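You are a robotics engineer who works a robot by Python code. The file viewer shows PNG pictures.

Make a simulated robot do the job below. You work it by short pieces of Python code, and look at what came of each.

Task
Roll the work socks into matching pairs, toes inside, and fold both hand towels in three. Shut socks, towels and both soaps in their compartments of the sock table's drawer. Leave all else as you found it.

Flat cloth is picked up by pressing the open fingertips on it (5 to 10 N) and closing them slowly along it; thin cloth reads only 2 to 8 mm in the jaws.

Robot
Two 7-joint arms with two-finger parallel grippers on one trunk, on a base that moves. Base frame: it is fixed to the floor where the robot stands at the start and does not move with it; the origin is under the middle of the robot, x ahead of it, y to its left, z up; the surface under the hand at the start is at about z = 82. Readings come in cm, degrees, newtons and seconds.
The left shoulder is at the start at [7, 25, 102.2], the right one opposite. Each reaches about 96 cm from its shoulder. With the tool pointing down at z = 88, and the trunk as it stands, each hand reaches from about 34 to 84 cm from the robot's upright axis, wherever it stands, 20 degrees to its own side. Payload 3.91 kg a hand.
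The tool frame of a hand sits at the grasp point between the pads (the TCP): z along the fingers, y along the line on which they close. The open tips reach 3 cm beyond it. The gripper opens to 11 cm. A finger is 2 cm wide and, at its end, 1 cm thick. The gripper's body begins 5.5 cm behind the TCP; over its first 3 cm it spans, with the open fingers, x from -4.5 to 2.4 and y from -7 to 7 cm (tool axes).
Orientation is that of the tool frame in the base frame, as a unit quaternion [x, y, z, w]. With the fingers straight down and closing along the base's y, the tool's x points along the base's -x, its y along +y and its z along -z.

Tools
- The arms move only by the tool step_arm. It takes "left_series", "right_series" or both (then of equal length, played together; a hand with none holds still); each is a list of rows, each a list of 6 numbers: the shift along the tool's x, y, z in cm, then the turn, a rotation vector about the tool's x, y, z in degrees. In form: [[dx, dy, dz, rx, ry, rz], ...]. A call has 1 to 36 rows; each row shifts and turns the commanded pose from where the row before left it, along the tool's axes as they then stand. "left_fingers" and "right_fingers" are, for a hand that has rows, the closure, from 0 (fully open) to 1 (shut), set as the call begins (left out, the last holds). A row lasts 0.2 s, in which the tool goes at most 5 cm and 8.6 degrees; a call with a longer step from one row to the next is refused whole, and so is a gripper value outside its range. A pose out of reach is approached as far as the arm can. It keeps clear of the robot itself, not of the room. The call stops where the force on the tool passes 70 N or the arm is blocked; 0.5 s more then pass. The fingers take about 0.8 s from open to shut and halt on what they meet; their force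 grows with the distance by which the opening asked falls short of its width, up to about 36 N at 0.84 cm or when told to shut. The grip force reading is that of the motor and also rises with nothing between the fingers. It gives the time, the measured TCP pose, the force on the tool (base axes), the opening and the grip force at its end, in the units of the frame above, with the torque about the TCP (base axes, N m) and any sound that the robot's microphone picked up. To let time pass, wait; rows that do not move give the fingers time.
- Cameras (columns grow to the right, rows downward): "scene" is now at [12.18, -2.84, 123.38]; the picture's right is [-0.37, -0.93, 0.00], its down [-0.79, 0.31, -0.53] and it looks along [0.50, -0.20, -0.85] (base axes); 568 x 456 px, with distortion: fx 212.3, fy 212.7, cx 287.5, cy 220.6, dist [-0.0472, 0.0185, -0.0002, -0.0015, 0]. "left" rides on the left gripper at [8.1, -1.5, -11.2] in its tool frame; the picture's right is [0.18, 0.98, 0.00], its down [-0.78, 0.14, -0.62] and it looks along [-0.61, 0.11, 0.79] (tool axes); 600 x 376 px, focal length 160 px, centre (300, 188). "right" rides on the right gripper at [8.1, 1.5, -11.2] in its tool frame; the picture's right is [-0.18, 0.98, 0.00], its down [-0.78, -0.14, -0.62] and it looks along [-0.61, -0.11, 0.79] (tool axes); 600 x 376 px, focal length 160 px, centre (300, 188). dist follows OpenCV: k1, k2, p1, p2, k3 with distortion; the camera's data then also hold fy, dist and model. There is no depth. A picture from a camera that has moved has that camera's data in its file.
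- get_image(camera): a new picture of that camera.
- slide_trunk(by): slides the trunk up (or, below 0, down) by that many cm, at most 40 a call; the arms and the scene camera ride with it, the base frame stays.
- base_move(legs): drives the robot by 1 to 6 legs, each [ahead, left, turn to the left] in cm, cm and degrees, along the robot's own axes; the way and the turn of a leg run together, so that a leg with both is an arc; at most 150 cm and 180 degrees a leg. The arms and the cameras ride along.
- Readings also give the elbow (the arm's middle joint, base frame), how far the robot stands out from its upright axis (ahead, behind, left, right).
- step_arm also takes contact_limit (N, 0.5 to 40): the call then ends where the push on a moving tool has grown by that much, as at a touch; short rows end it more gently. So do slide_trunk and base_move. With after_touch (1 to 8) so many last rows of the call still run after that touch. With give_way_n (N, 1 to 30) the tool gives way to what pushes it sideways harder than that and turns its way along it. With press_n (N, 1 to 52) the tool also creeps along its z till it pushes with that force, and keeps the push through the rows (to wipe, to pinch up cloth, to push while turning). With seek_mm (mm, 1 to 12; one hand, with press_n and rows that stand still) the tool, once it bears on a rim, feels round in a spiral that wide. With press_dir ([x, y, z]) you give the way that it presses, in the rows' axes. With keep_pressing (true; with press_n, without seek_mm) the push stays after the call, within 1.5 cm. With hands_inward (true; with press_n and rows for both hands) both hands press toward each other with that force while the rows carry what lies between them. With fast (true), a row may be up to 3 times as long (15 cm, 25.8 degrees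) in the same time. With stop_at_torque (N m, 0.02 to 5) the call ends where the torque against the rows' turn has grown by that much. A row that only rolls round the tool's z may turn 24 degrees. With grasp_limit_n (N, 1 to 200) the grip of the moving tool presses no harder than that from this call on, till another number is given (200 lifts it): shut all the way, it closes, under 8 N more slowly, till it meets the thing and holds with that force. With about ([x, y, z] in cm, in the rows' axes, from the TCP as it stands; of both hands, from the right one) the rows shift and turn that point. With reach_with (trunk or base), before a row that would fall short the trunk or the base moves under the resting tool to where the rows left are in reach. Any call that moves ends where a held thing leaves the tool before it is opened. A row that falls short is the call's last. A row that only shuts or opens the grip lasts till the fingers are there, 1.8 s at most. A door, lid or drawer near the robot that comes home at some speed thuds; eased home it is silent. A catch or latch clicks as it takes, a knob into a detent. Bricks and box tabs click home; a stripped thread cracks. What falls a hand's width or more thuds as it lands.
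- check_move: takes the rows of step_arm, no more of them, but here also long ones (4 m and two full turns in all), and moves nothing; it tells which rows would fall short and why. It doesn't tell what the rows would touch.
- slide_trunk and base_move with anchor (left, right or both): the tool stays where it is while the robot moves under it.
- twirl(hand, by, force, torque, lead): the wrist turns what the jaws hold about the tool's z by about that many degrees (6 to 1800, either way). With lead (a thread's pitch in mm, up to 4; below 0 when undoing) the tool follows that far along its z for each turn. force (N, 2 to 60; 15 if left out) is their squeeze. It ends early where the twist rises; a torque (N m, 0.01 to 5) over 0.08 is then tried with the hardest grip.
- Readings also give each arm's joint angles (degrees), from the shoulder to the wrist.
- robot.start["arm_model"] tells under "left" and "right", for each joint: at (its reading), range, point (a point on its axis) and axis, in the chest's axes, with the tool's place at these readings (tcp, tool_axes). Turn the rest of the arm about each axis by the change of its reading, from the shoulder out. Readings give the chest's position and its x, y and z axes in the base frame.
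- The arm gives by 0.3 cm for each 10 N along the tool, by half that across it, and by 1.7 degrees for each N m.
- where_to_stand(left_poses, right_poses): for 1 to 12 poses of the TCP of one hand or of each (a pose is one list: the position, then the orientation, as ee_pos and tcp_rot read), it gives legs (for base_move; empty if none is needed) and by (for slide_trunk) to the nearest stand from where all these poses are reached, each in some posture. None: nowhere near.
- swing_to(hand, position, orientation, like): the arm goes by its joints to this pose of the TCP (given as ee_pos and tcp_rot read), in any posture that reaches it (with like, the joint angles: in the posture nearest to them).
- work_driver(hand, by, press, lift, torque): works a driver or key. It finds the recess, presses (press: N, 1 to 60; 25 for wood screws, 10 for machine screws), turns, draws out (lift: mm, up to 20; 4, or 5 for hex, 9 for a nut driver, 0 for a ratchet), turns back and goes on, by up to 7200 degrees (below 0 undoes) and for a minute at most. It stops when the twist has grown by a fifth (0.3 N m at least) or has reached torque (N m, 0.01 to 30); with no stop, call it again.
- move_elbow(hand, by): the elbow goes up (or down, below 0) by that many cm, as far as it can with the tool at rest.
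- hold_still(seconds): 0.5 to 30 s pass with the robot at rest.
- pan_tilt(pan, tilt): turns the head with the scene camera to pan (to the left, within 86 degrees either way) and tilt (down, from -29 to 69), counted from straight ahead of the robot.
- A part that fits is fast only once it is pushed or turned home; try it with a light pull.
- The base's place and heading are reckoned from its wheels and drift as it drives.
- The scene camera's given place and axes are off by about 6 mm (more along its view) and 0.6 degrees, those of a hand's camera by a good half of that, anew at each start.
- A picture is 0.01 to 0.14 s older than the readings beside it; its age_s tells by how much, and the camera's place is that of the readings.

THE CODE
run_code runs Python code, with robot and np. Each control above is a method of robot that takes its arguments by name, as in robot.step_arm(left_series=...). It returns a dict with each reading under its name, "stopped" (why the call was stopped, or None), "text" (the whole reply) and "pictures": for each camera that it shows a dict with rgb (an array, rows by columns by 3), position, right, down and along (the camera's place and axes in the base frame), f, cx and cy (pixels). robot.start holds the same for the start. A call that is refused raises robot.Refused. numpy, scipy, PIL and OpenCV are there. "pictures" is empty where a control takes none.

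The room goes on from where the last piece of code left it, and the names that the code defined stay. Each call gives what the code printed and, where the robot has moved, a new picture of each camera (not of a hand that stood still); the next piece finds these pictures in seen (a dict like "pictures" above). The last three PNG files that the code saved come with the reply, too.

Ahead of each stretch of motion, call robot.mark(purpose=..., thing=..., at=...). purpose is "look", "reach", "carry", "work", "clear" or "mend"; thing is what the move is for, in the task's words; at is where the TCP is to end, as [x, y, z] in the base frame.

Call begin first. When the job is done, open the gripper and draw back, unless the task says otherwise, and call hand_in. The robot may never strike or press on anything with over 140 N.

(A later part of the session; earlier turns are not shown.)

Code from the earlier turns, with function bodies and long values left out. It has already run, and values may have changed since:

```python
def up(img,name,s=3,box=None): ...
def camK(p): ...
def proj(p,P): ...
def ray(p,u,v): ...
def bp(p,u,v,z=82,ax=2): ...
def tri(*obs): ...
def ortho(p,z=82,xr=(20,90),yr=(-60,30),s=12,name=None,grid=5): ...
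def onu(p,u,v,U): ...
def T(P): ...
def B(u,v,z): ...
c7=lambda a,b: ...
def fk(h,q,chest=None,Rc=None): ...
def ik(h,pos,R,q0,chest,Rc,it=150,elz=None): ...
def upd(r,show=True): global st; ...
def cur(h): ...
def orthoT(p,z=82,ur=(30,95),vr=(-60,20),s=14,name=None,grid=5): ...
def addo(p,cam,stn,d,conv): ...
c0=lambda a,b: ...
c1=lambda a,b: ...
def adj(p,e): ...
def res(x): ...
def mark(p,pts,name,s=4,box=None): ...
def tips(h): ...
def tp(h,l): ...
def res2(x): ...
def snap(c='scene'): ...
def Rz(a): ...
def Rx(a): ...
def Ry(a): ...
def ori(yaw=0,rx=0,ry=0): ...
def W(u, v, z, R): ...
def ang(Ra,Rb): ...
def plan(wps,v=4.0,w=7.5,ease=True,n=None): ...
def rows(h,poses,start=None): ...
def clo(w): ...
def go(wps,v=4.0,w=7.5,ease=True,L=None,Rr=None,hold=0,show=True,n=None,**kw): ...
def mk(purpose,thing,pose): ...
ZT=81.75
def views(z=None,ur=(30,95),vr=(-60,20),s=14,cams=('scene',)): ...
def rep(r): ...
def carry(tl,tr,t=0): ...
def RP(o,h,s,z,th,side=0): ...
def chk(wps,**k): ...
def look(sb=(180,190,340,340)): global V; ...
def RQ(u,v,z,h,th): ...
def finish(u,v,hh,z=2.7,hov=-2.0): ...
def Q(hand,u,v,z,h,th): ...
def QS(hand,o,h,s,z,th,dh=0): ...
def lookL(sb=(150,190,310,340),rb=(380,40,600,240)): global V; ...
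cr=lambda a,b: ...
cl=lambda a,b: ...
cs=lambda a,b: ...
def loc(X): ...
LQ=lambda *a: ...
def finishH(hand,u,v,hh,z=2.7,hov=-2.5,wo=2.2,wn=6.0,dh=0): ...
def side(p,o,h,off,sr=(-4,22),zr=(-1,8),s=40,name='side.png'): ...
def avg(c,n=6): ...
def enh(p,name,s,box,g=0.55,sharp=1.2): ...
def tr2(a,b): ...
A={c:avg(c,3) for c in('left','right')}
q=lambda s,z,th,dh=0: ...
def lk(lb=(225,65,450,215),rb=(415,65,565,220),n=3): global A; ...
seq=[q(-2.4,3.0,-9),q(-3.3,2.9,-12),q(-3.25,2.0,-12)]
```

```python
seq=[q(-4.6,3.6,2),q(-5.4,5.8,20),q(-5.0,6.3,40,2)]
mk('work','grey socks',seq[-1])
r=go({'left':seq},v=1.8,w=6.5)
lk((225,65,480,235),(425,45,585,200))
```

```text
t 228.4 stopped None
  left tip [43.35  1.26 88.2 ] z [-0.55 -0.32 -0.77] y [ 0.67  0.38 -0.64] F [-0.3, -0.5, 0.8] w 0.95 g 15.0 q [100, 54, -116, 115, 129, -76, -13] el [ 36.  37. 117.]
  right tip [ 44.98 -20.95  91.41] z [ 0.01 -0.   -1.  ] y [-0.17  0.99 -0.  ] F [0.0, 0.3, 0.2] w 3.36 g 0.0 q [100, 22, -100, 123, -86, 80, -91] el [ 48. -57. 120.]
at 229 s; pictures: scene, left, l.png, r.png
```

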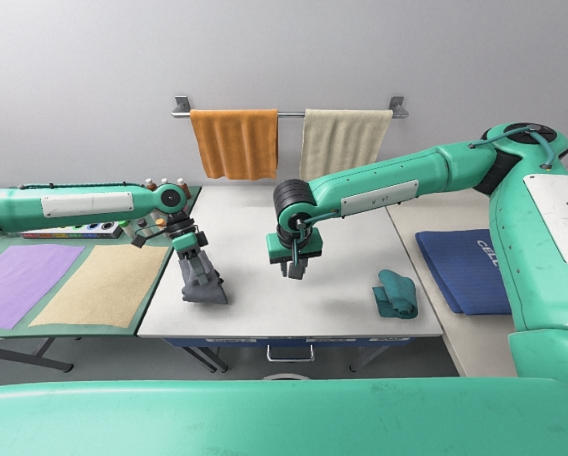

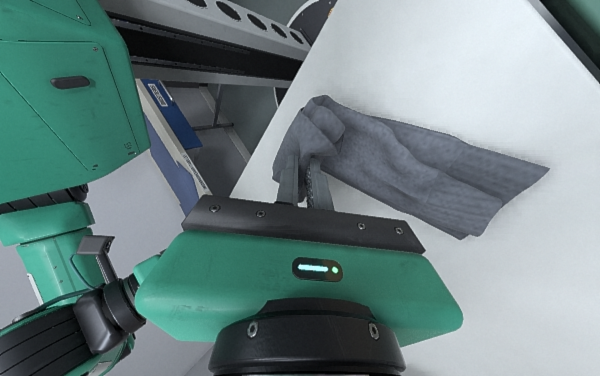

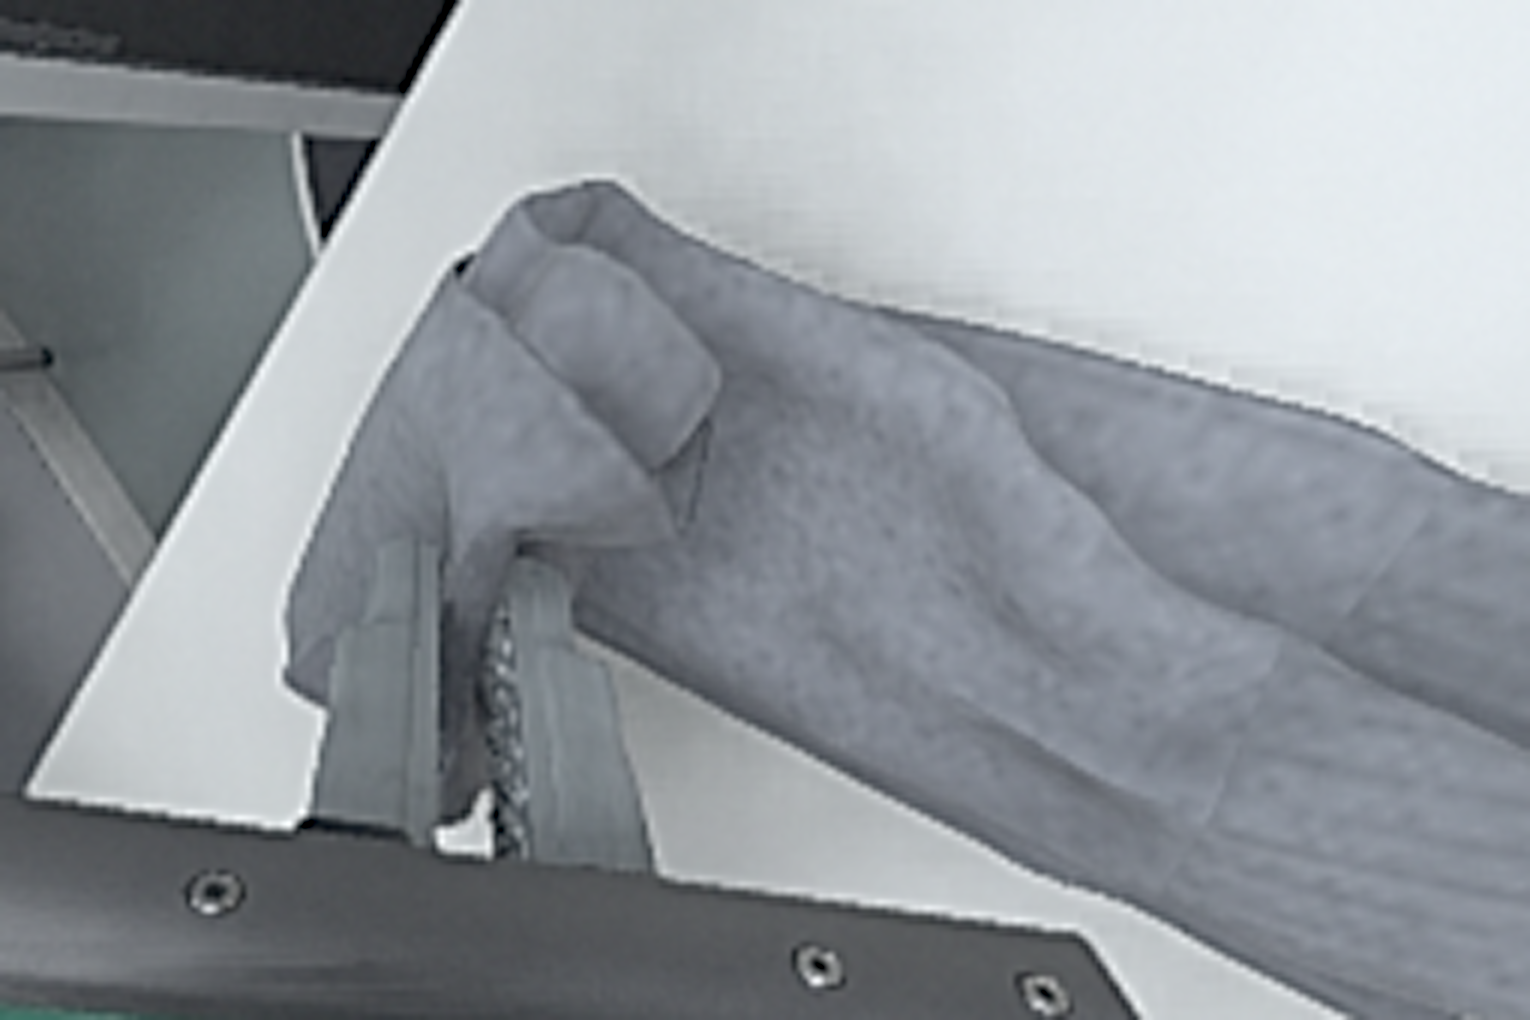

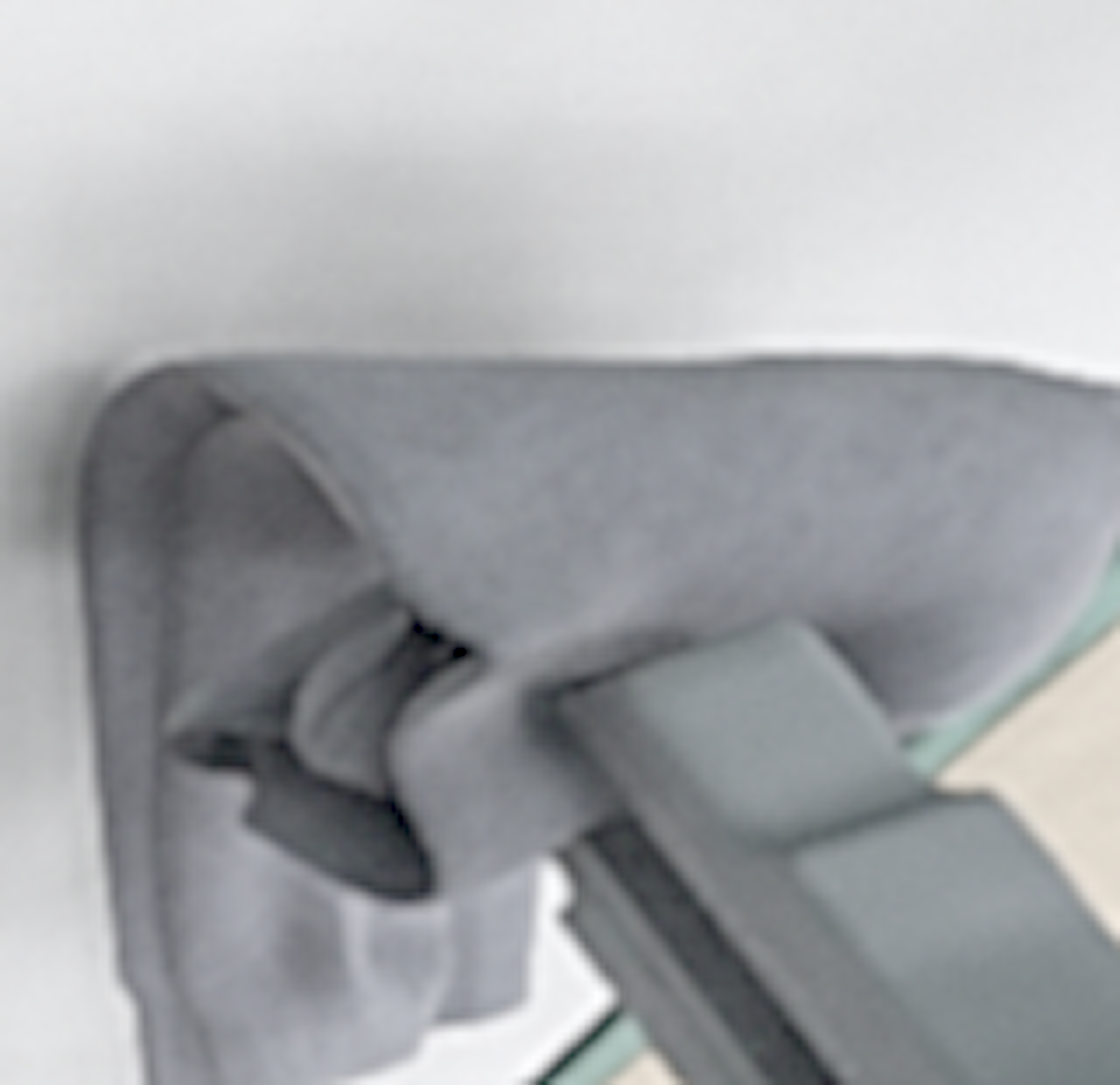

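```python
seq=[q(-5.2,4.6,50,3),q(-3.8,3.6,54,4),q(-1.8,2.9,56,5)]
mk('work','grey socks',seq[-1])
r=go({'left':seq},v=1.3,w=6)
lk((225,65,500,255),(425,65,585,220))
```

```text
t 230.3 stopped None
  left tip [46.21  2.79 84.89] z [-0.7  -0.44 -0.56] y [ 0.47  0.31 -0.83] F [-0.2, -0.4, 1.6] w 0.93 g 14.0 q [90, 52, -115, 99, 141, -83, -25] el [ 37.  36. 113.]
  right tip [ 44.97 -20.95  91.41] z [ 0.01 -0.   -1.  ] y [-0.17  0.99 -0.  ] F [0.1, 0.3, 0.2] w 3.36 g 0.1 q [100, 22, -100, 123, -86, 80, -91] el [ 48. -57. 120.]
at 230 s; pictures: scene, left, l.png, r.png
```

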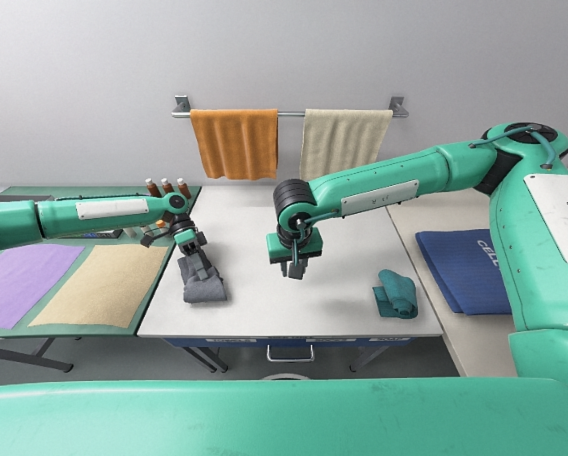

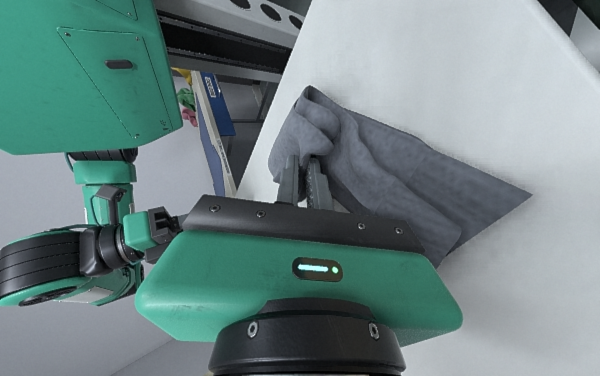

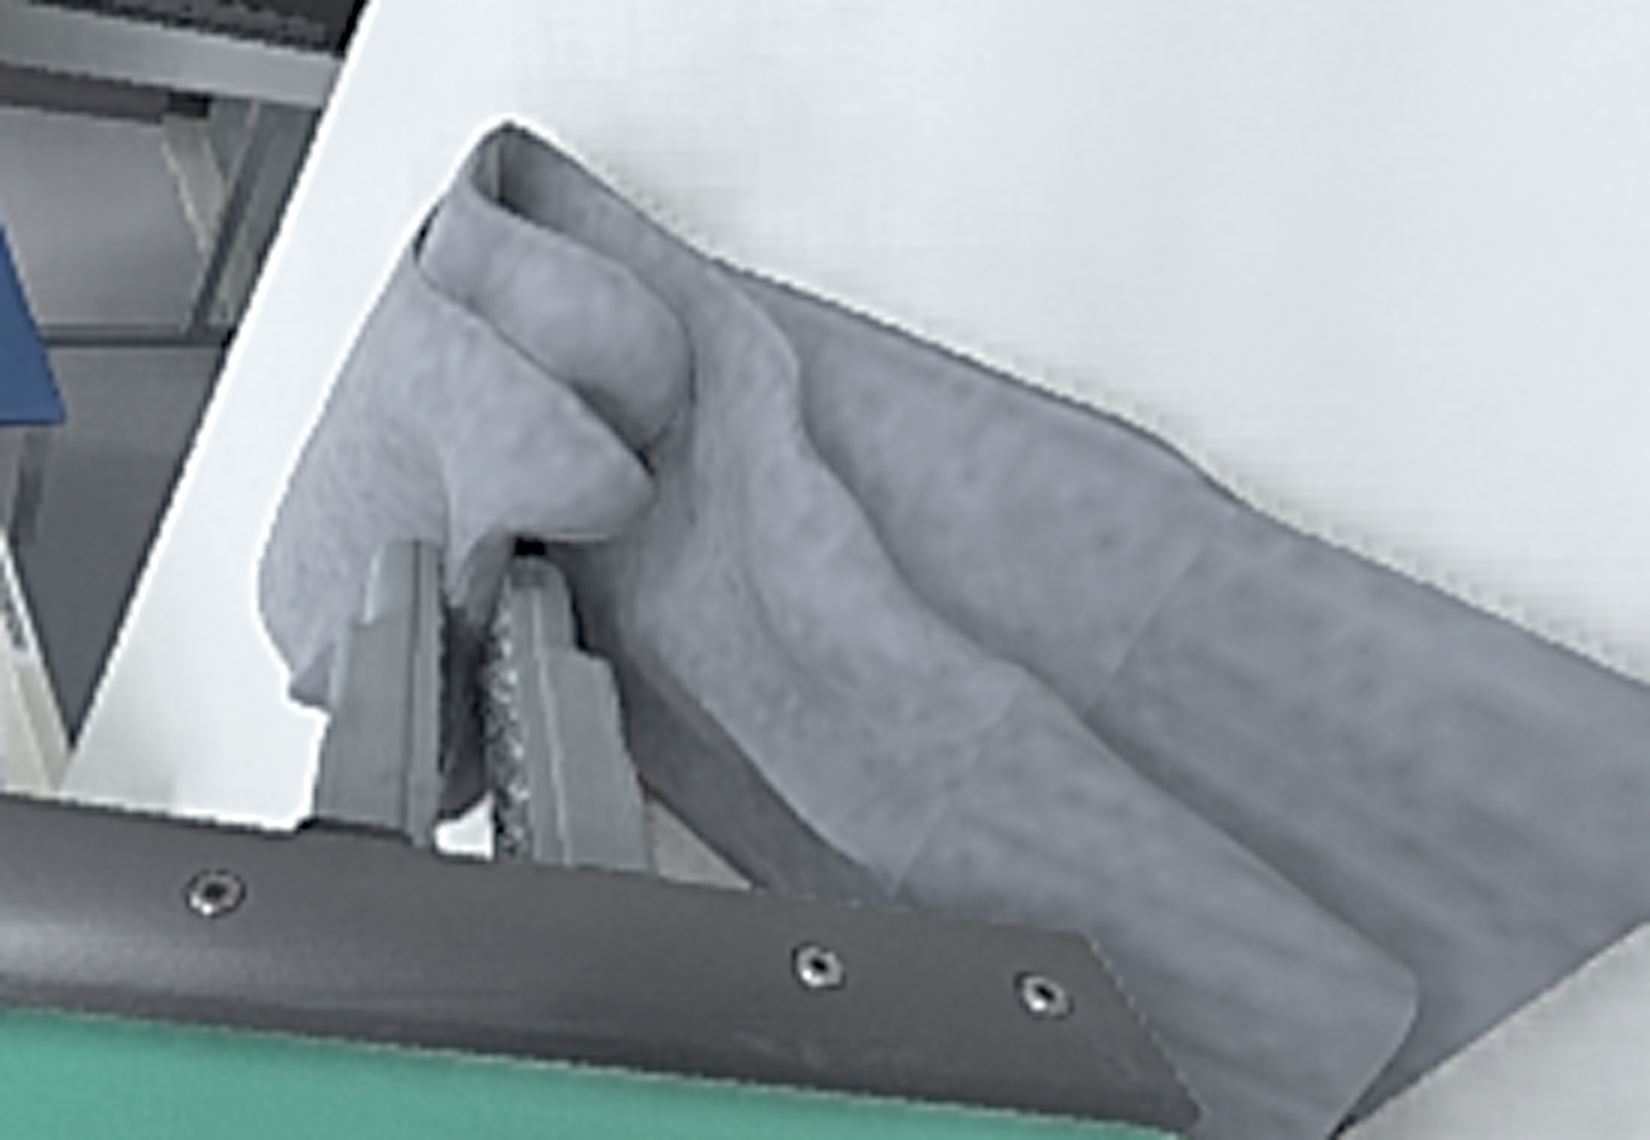

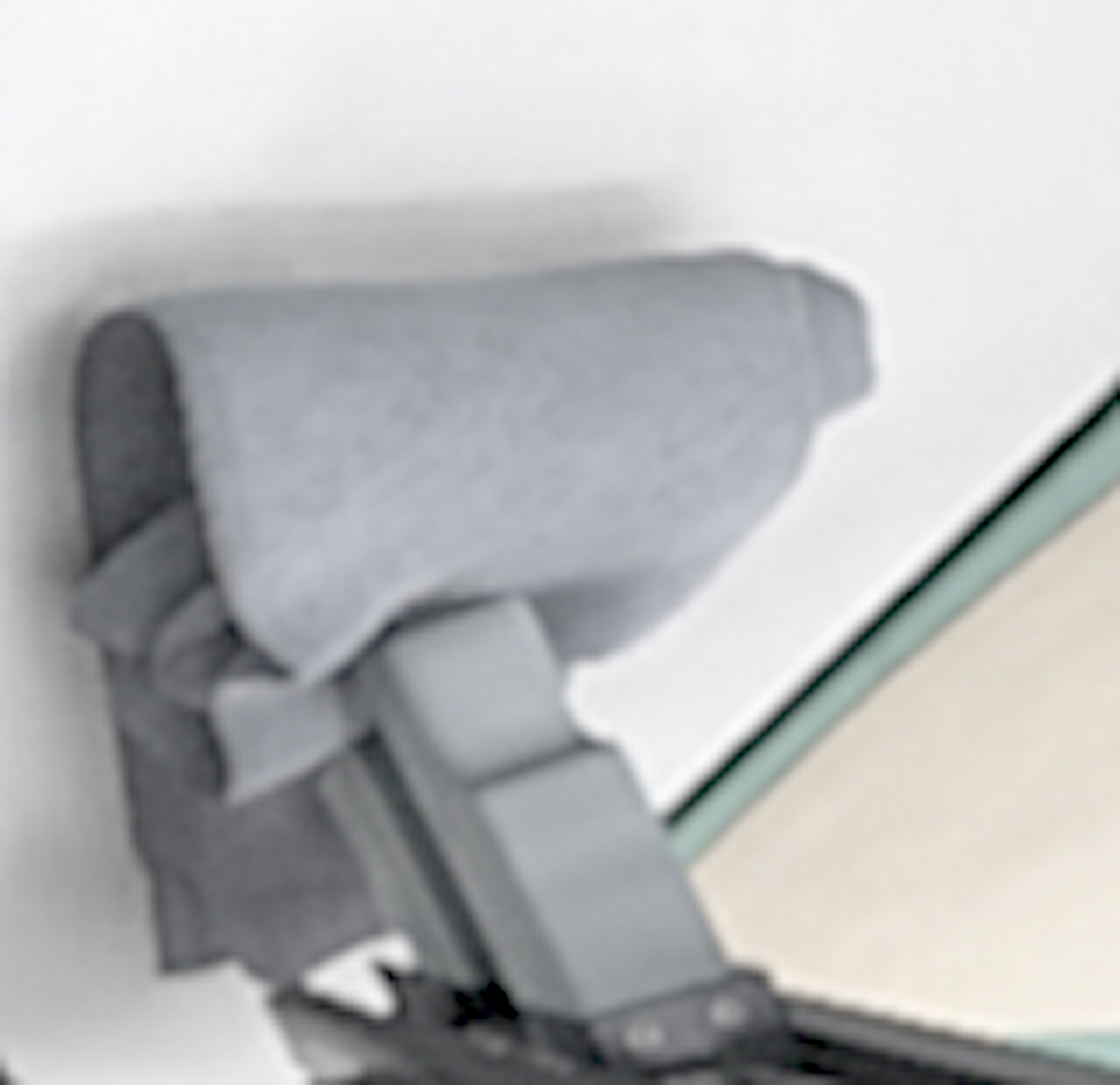

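```python
o=(46.2,2.8); h=33
q=lambda s,z,th,dh=0:QS('left',o,h,s,z,th,dh)
mk('clear','grey socks',q(3.6,5.8,42))
go({'left':[q(0.2,3.2,56)]},n=2,hold=2,L=2.6,show=False)
go({'left':[q(2.0,3.4,55),q(3.3,4.3,51),q(3.6,6.2,40)]},v=1.5,ease=False,show=False)
seq=[q(2.0,7.8,20),q(-1.8,7.3,-6,-3)]; mk('reach','grey socks',seq[-1])
r=go({'left':seq},v=2.5,L=5.0)
lk((225,55,450,200),(425,65,585,220)); orthoT(A['left'],ZT+2.5,(34,66),(-8,18),28,'o2.png',2)
```

```text
t 234.4 stopped None
  left tip [44.73  1.86 89.42] z [ 0.09  0.05 -0.99] y [0.86 0.49 0.11] F [-0.4, 0.1, -0.3] w 5.04 g 0.1 q [114, 49, -121, 137, 85, -72, 26] el [ 37.  35. 124.]
  right tip [ 44.98 -20.97  91.4 ] z [ 0.01 -0.   -1.  ] y [-0.17  0.99 -0.  ] F [0.0, 0.1, 0.2] w 3.36 g 0.0 q [100, 22, -100, 123, -86, 80, -91] el [ 48. -57. 120.]
at 234 s; pictures: scene, left, l.png, r.png, o2.png
```

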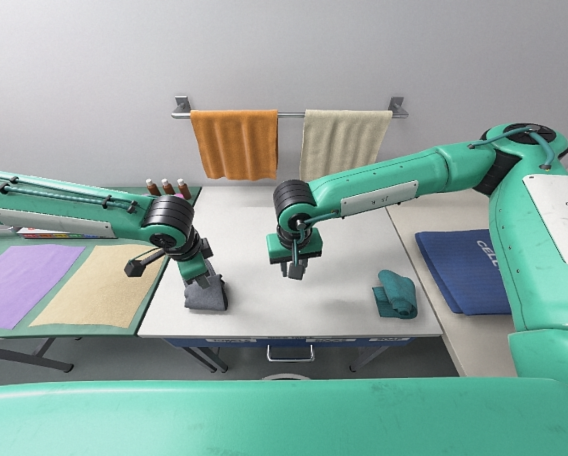

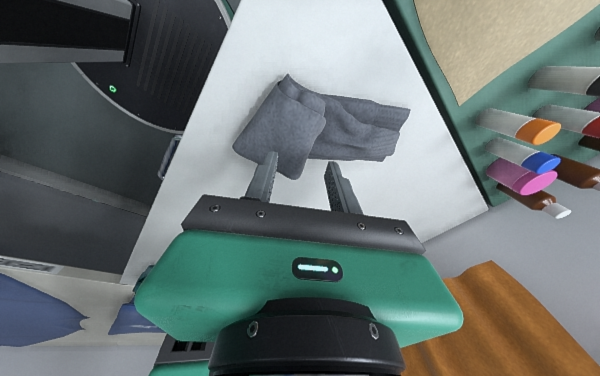

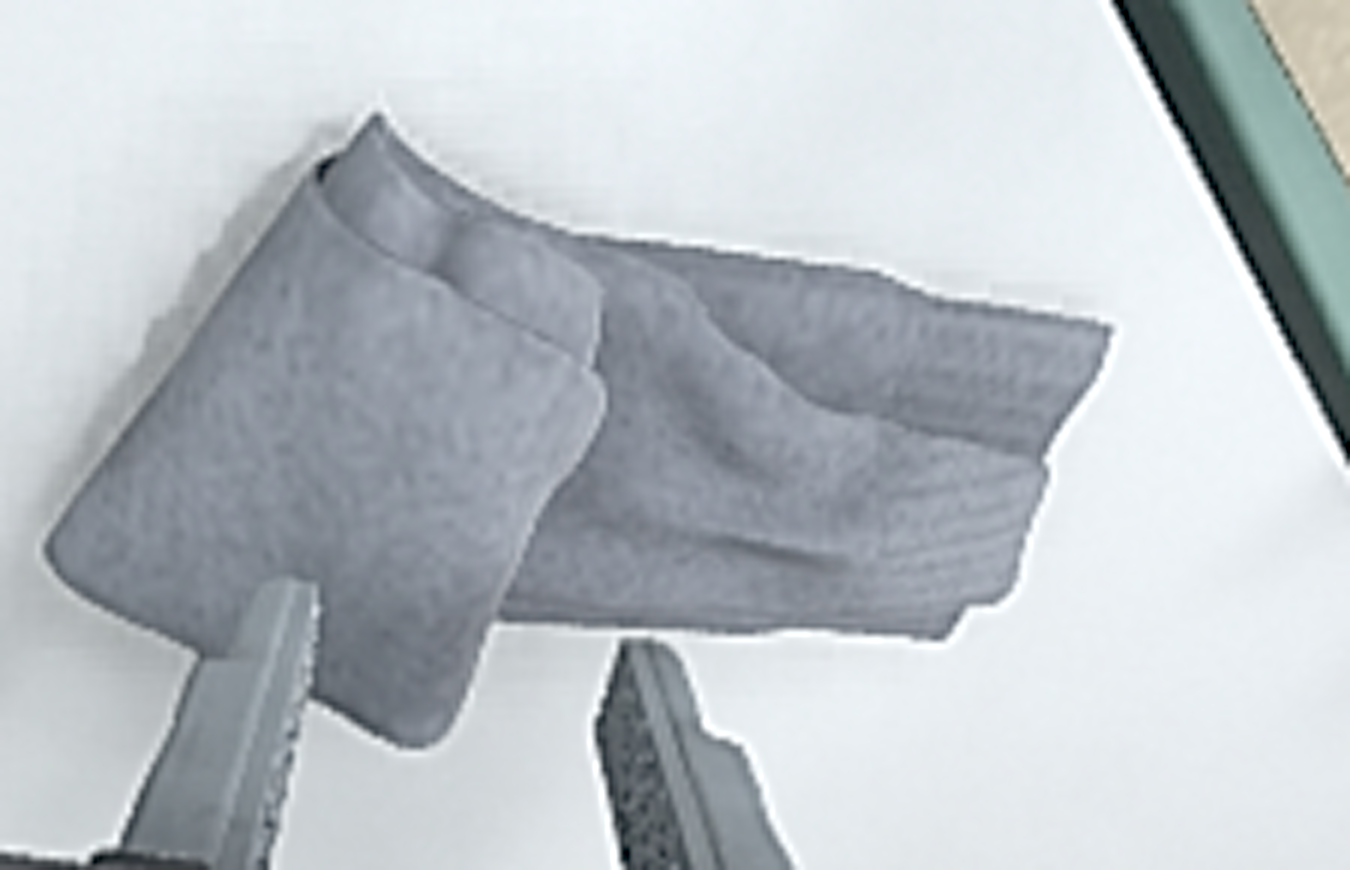

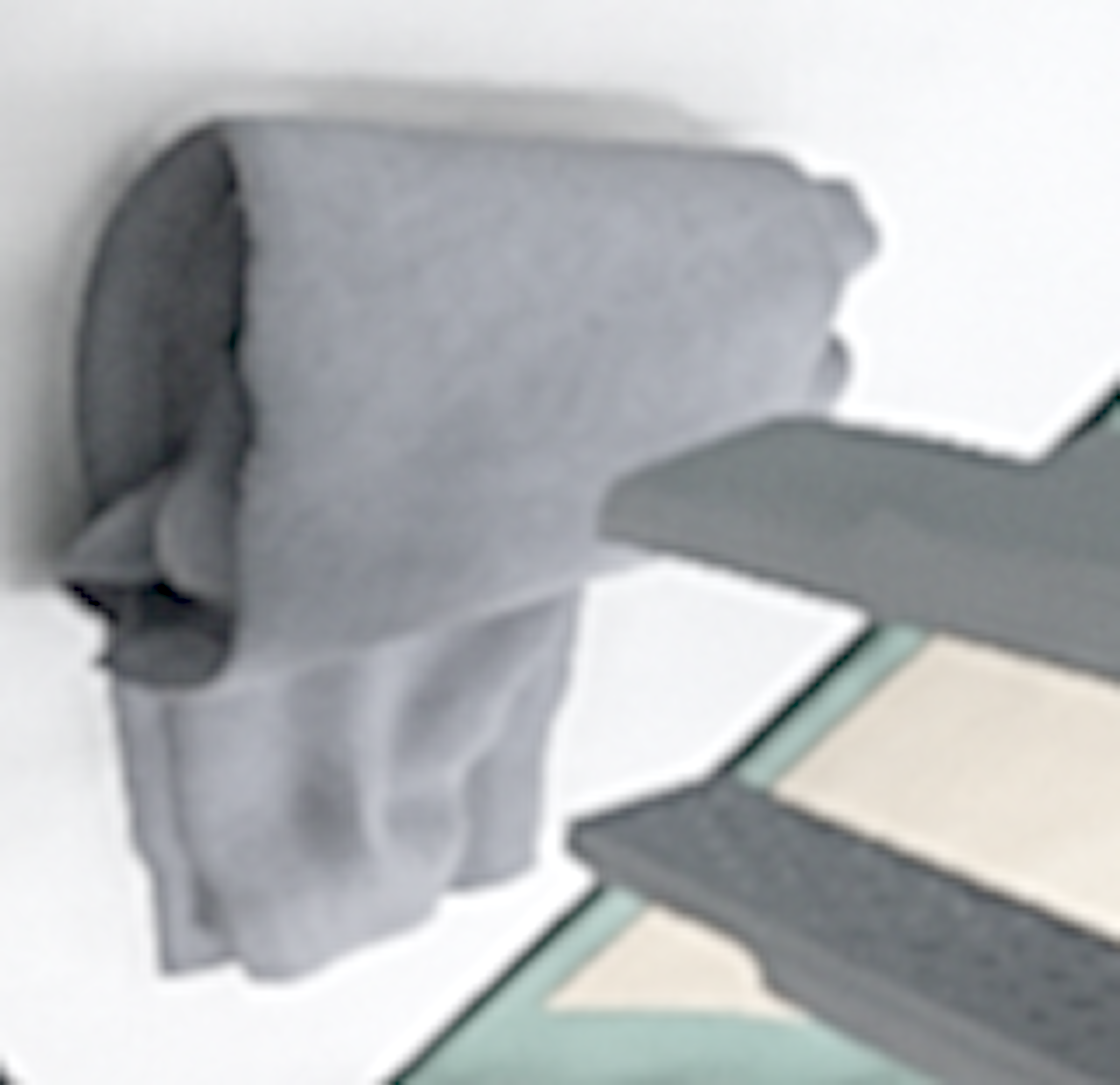

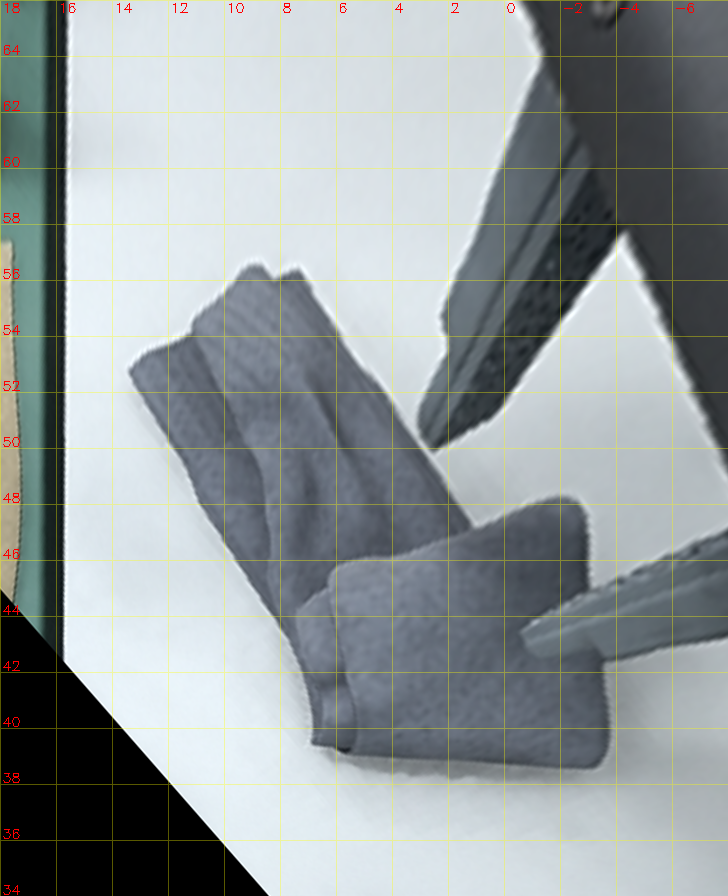

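```python
o=(38.9,1.6); h=8
q=lambda s,z,th,dh=0:QS('left',o,h,s,z,th,dh)
seq=[q(2.0,6.0,-4,6),q(1.3,3.6,-4),q(1.25,0.9,-4)]
c=chk({'left':seq},v=2.0)
if 'every row' in c['text']:
    mk('reach','grey socks',seq[-1])
    r=go({'left':seq},v=2.0,L=4.4)
    lk((225,65,480,225),(425,45,585,200))
```

```text
6 rows: every row is in reach
t 236.0 stopped None
  left tip [40.07  1.69 83.19] z [ 0.07  0.01 -1.  ] y [0.99 0.14 0.08] F [-1.0, -0.7, 9.4] w 4.33 g 0.1 q [105, 50, -126, 142, 72, -69, 12] el [ 38.  36. 120.]
  right tip [ 44.94 -21.02  91.43] z [ 0.01 -0.   -1.  ] y [-0.17  0.99 -0.01] F [0.2, 0.4, 0.1] w 3.36 g 0.0 q [100, 22, -100, 123, -86, 80, -91] el [ 48. -57. 120.]
at 236 s; pictures: scene, left, l.png, r.png
```

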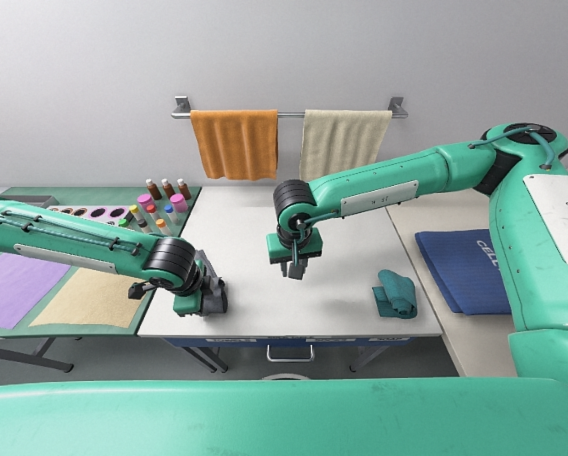

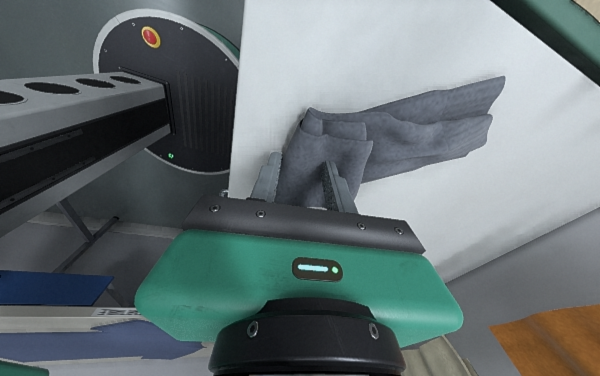

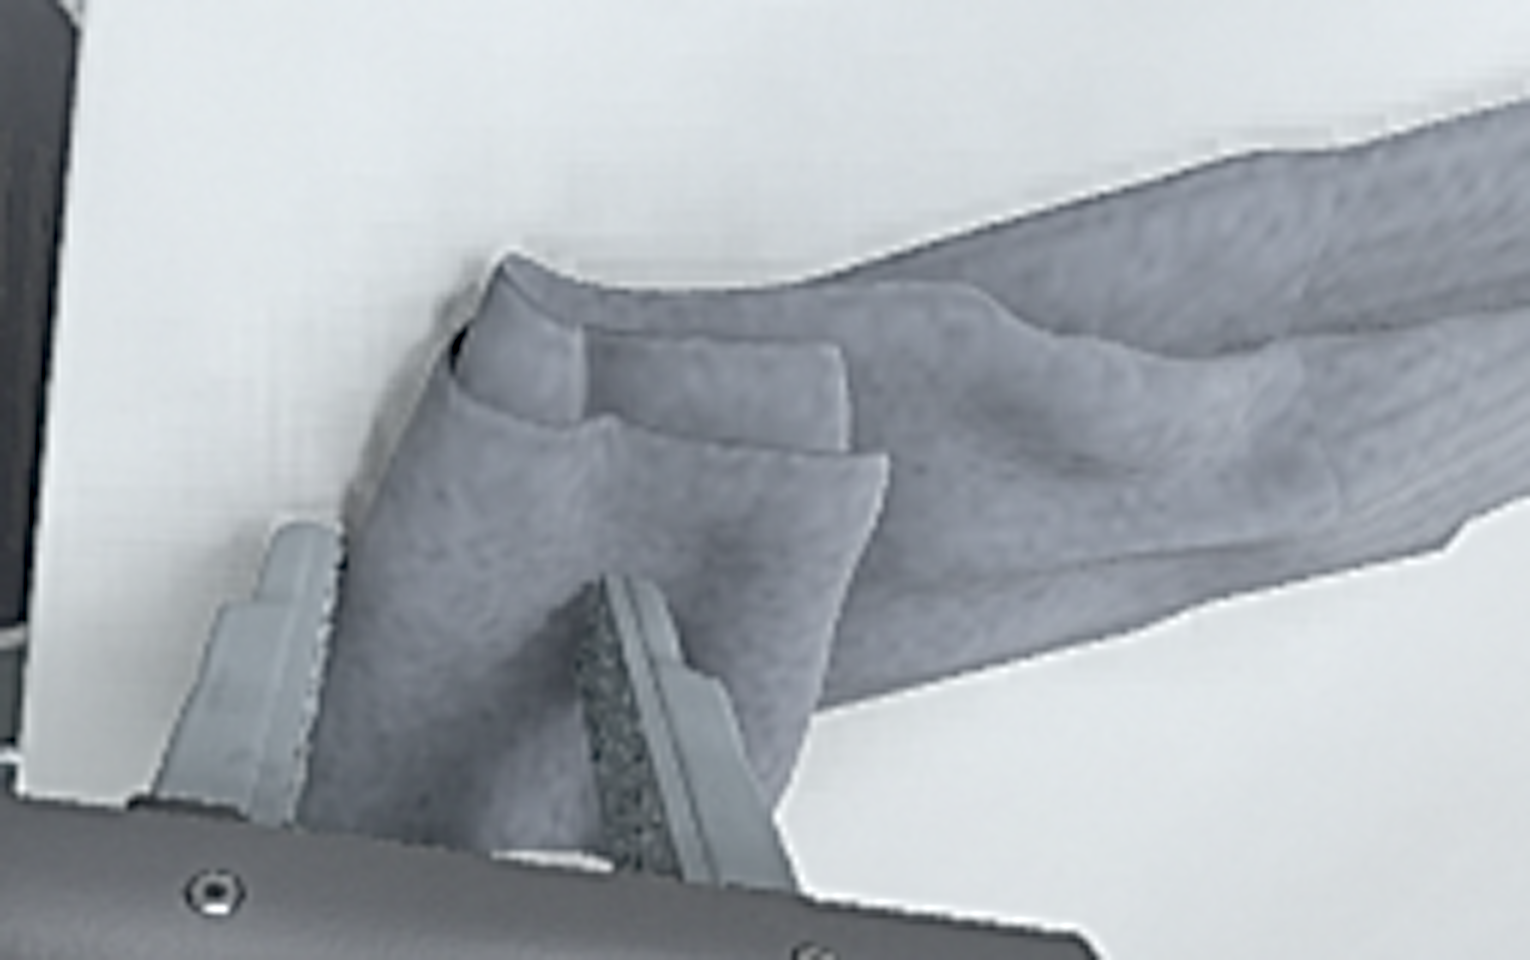

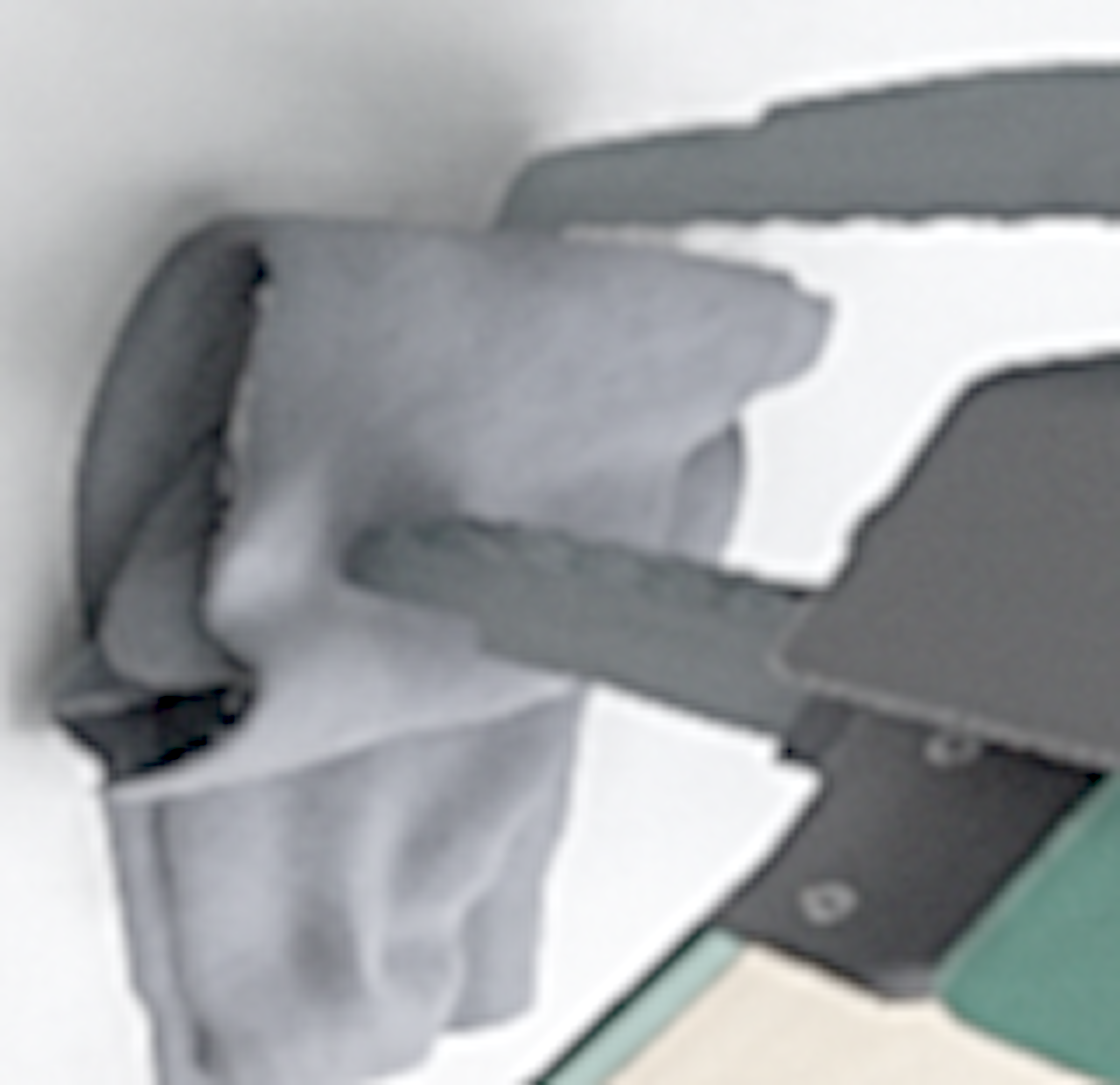

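```python
mk('work','grey socks',q(1.8,1.25,-4))
r=go({'left':[q(1.3,1.2,-4),q(1.8,1.3,-4)]},n=6,hold=3,L=0,ease=False)
seq=[Q('left',40.8,0.8,3.6,12,8),Q('left',41.5,-0.8,6.0,22,24),Q('left',43.6,-0.8,6.9,32,38)]
mk('work','grey socks',seq[-1])
r=go({'left':seq},v=1.6,w=6.5)
lk((225,65,480,235),(415,55,585,220))
```

```text
t 238.3 stopped None
  left tip [40.71  1.92 83.23] z [ 0.07  0.01 -1.  ] y [0.99 0.14 0.07] F [0.1, -1.2, 8.7] w 0.61 g 20.9 q [105, 50, -125, 141, 73, -69, 10] el [ 37.  36. 120.]
  right tip [ 44.97 -21.01  91.41] z [ 0.01 -0.   -1.  ] y [-0.17  0.99 -0.  ] F [0.1, 0.2, 0.1] w 3.36 g 0.1 q [100, 22, -100, 123, -86, 80, -91] el [ 48. -57. 120.]
t 240.6 stopped None
  left tip [43.6  -0.77 88.63] z [-0.52 -0.33 -0.79] y [ 0.66  0.42 -0.62] F [-0.3, -0.5, 0.1] w 0.55 g 12.8 q [100, 52, -115, 116, 128, -73, -8] el [ 37.  37. 117.]
  right tip [ 44.96 -20.96  91.41] z [ 0.01 -0.   -1.  ] y [-0.17  0.99 -0.  ] F [0.1, 0.1, 0.3] w 3.36 g 0.1 q [100, 22, -100, 123, -86, 80, -91] el [ 48. -57. 120.]
at 241 s; pictures: scene, left, l.png, r.png
```

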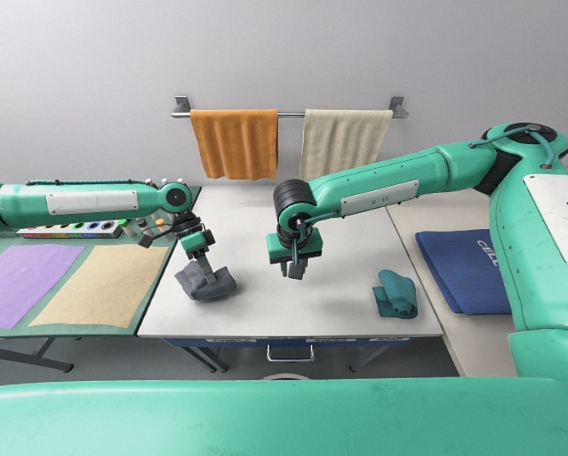

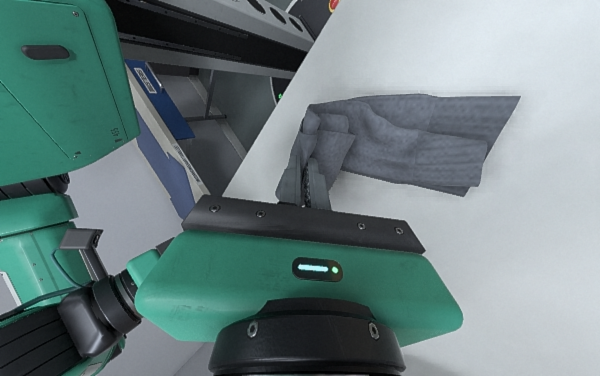

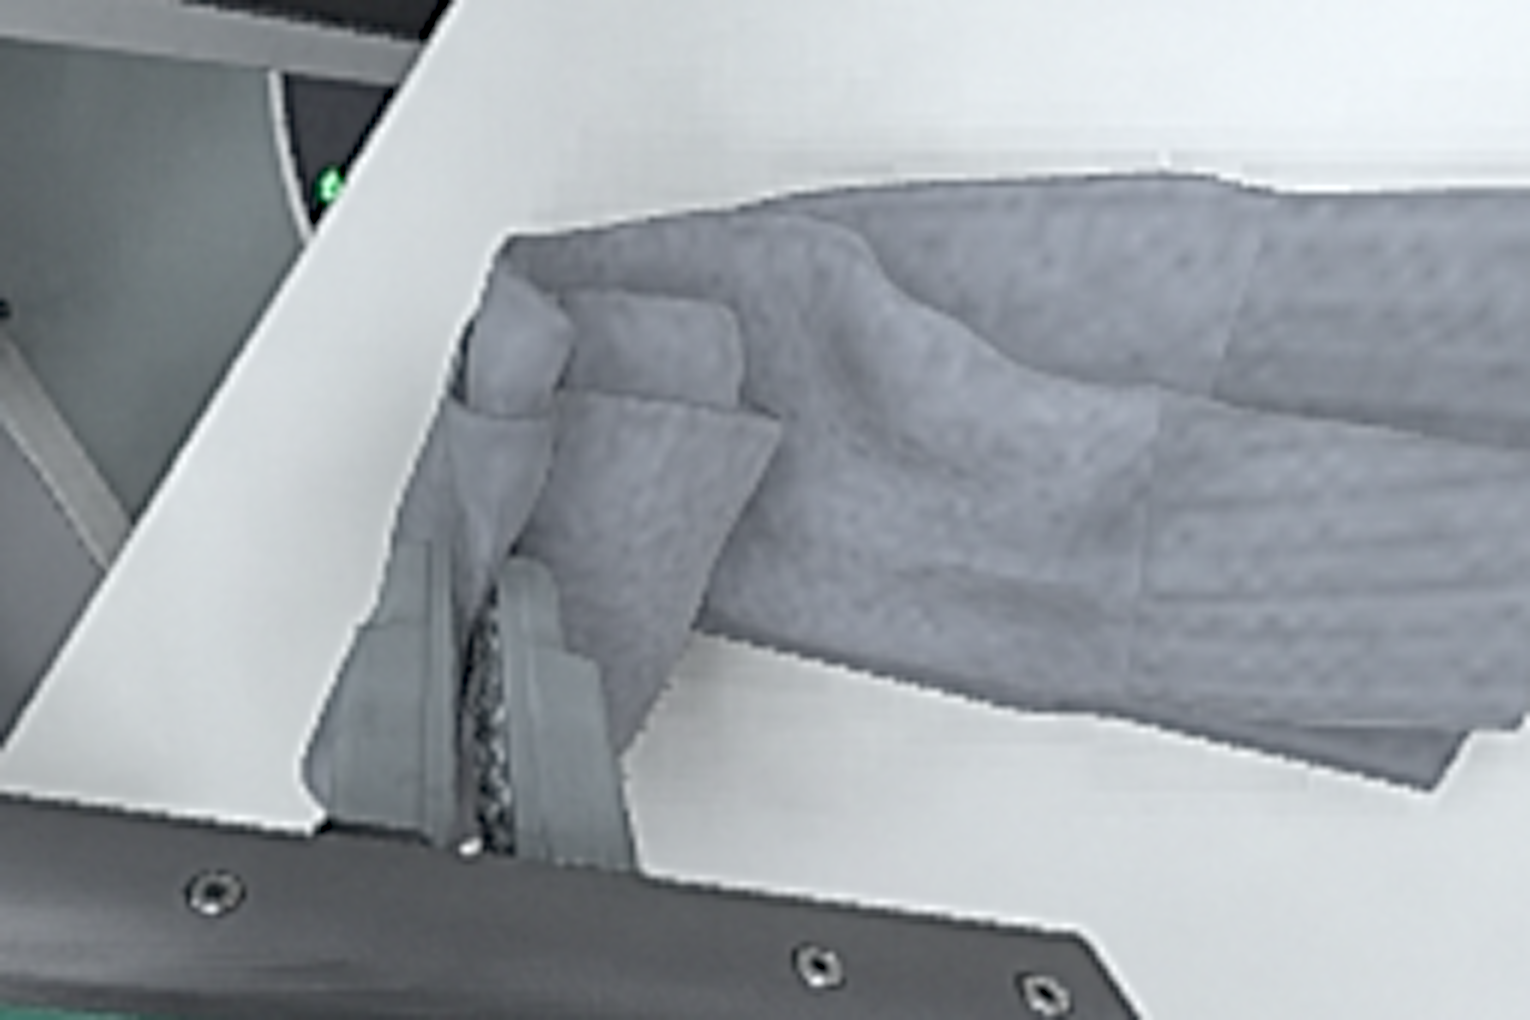

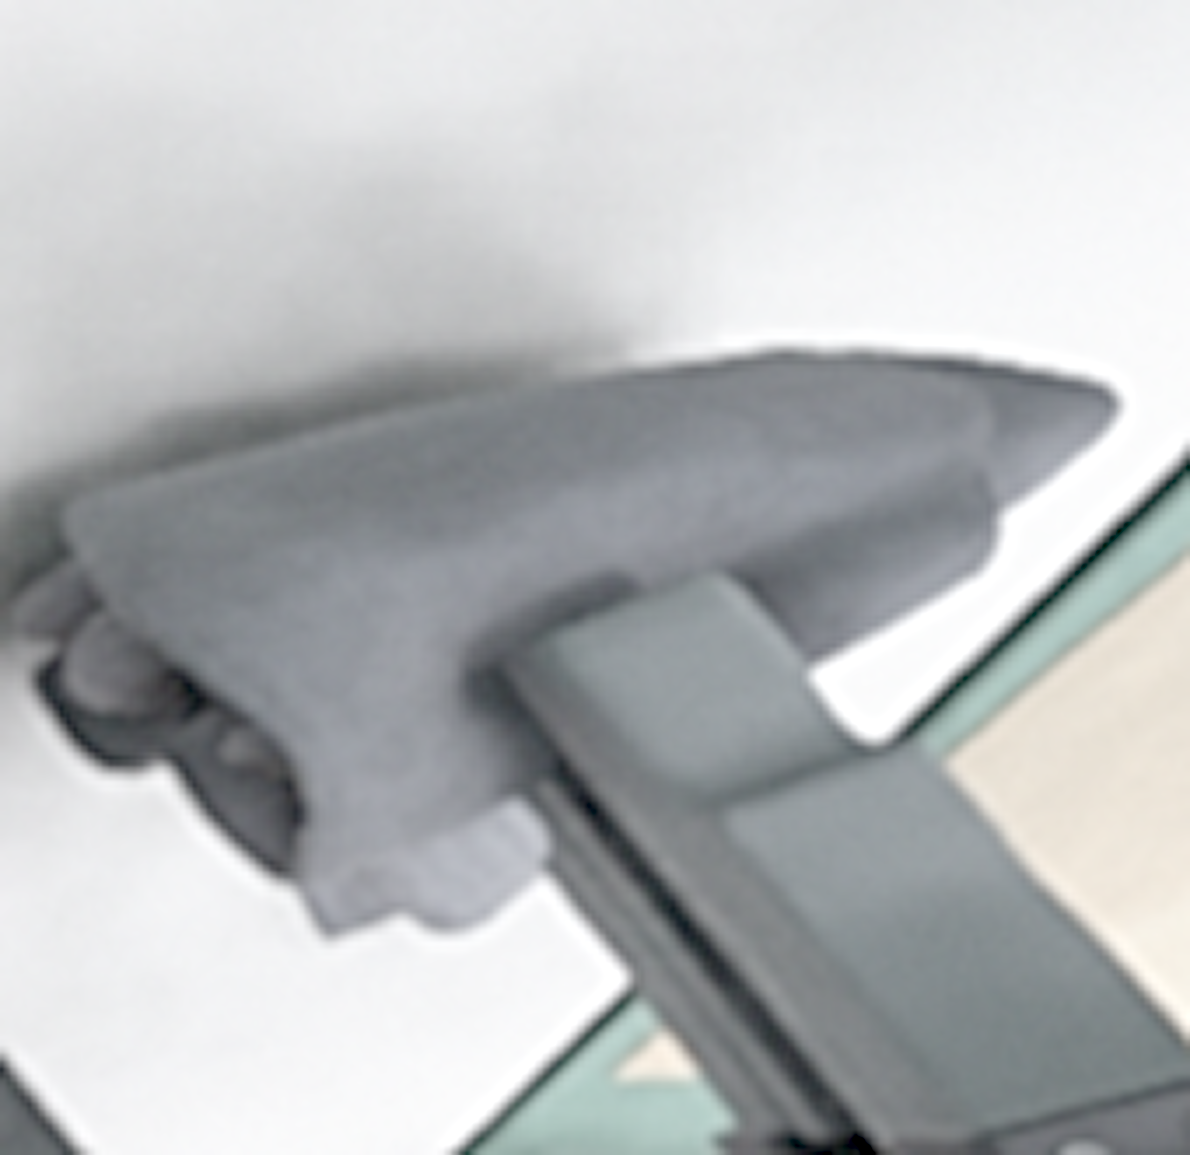

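```python
orthoT(A['left'],ZT+0.6,(34,66),(-10,18),28,'o2.png',2)
S=avg('scene'); orthoT(S,ZT+0.6,(34,66),(-10,18),28,'o1.png',2)
for nme,a in[('front fold left',(780,425)),('inner front',(735,310)),('rear left',(510,240)),('front fold mid',(690,630))]:
    print(nme,[T(bp(A['left'],225+a[0]/6,65+a[1]/6,ZT+z)).round(1).tolist() for z in(1,2,3,4,5)])
for nme,a in[('old fold right',(35,680)),('new fold right',(160,762)),('rear right',(65,520)),('rear left',(1118,405))]:
    print(nme,[T(bp(A['right'],415+a[0]/7,55+a[1]/7,ZT+z)).round(1).tolist() for z in(1,2,3,4,5)])
enh(S,'s.png',12,(160,235,250,315),0.7,0.8)
```

```text
front fold left [[44.2, 3.0, 82.8], [44.2, 3.4, 83.8], [44.3, 3.8, 84.8], [44.4, 4.2, 85.8], [44.5, 4.5, 86.8]]
inner front [[42.0, 3.5, 82.8], [42.2, 3.8, 83.8], [42.4, 4.2, 84.8], [42.6, 4.6, 85.8], [42.8, 4.9, 86.8]]
rear left [[37.8, 0.7, 82.8], [38.3, 1.2, 83.8], [38.7, 1.7, 84.8], [39.2, 2.2, 85.8], [39.6, 2.7, 86.8]]
front fold mid [[46.4, -0.9, 82.8], [46.4, -0.3, 83.8], [46.4, 0.3, 84.8], [46.3, 0.9, 85.8], [46.3, 1.5, 86.8]]
old fold right [[47.5, -3.1, 82.8], [47.0, -3.9, 83.8], [46.5, -4.7, 84.8], [46.1, -5.5, 85.8], [45.6, -6.3, 86.8]]
new fold right [[49.5, 0.6, 82.8], [48.9, -0.4, 83.8], [48.3, -1.4, 84.8], [47.8, -2.3, 85.8], [47.2, -3.3, 86.8]]
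rear right [[44.1, -4.1, 82.8], [43.8, -4.8, 83.8], [43.5, -5.6, 84.8], [43.2, -6.3, 85.8], [42.8, -7.1, 86.8]]
rear left [[42.1, 14.0, 82.8], [41.9, 12.4, 83.8], [41.6, 10.8, 84.8], [41.4, 9.3, 85.8], [41.2, 7.7, 86.8]]
at 241 s; pictures: o2.png, o1.png, s.png
```

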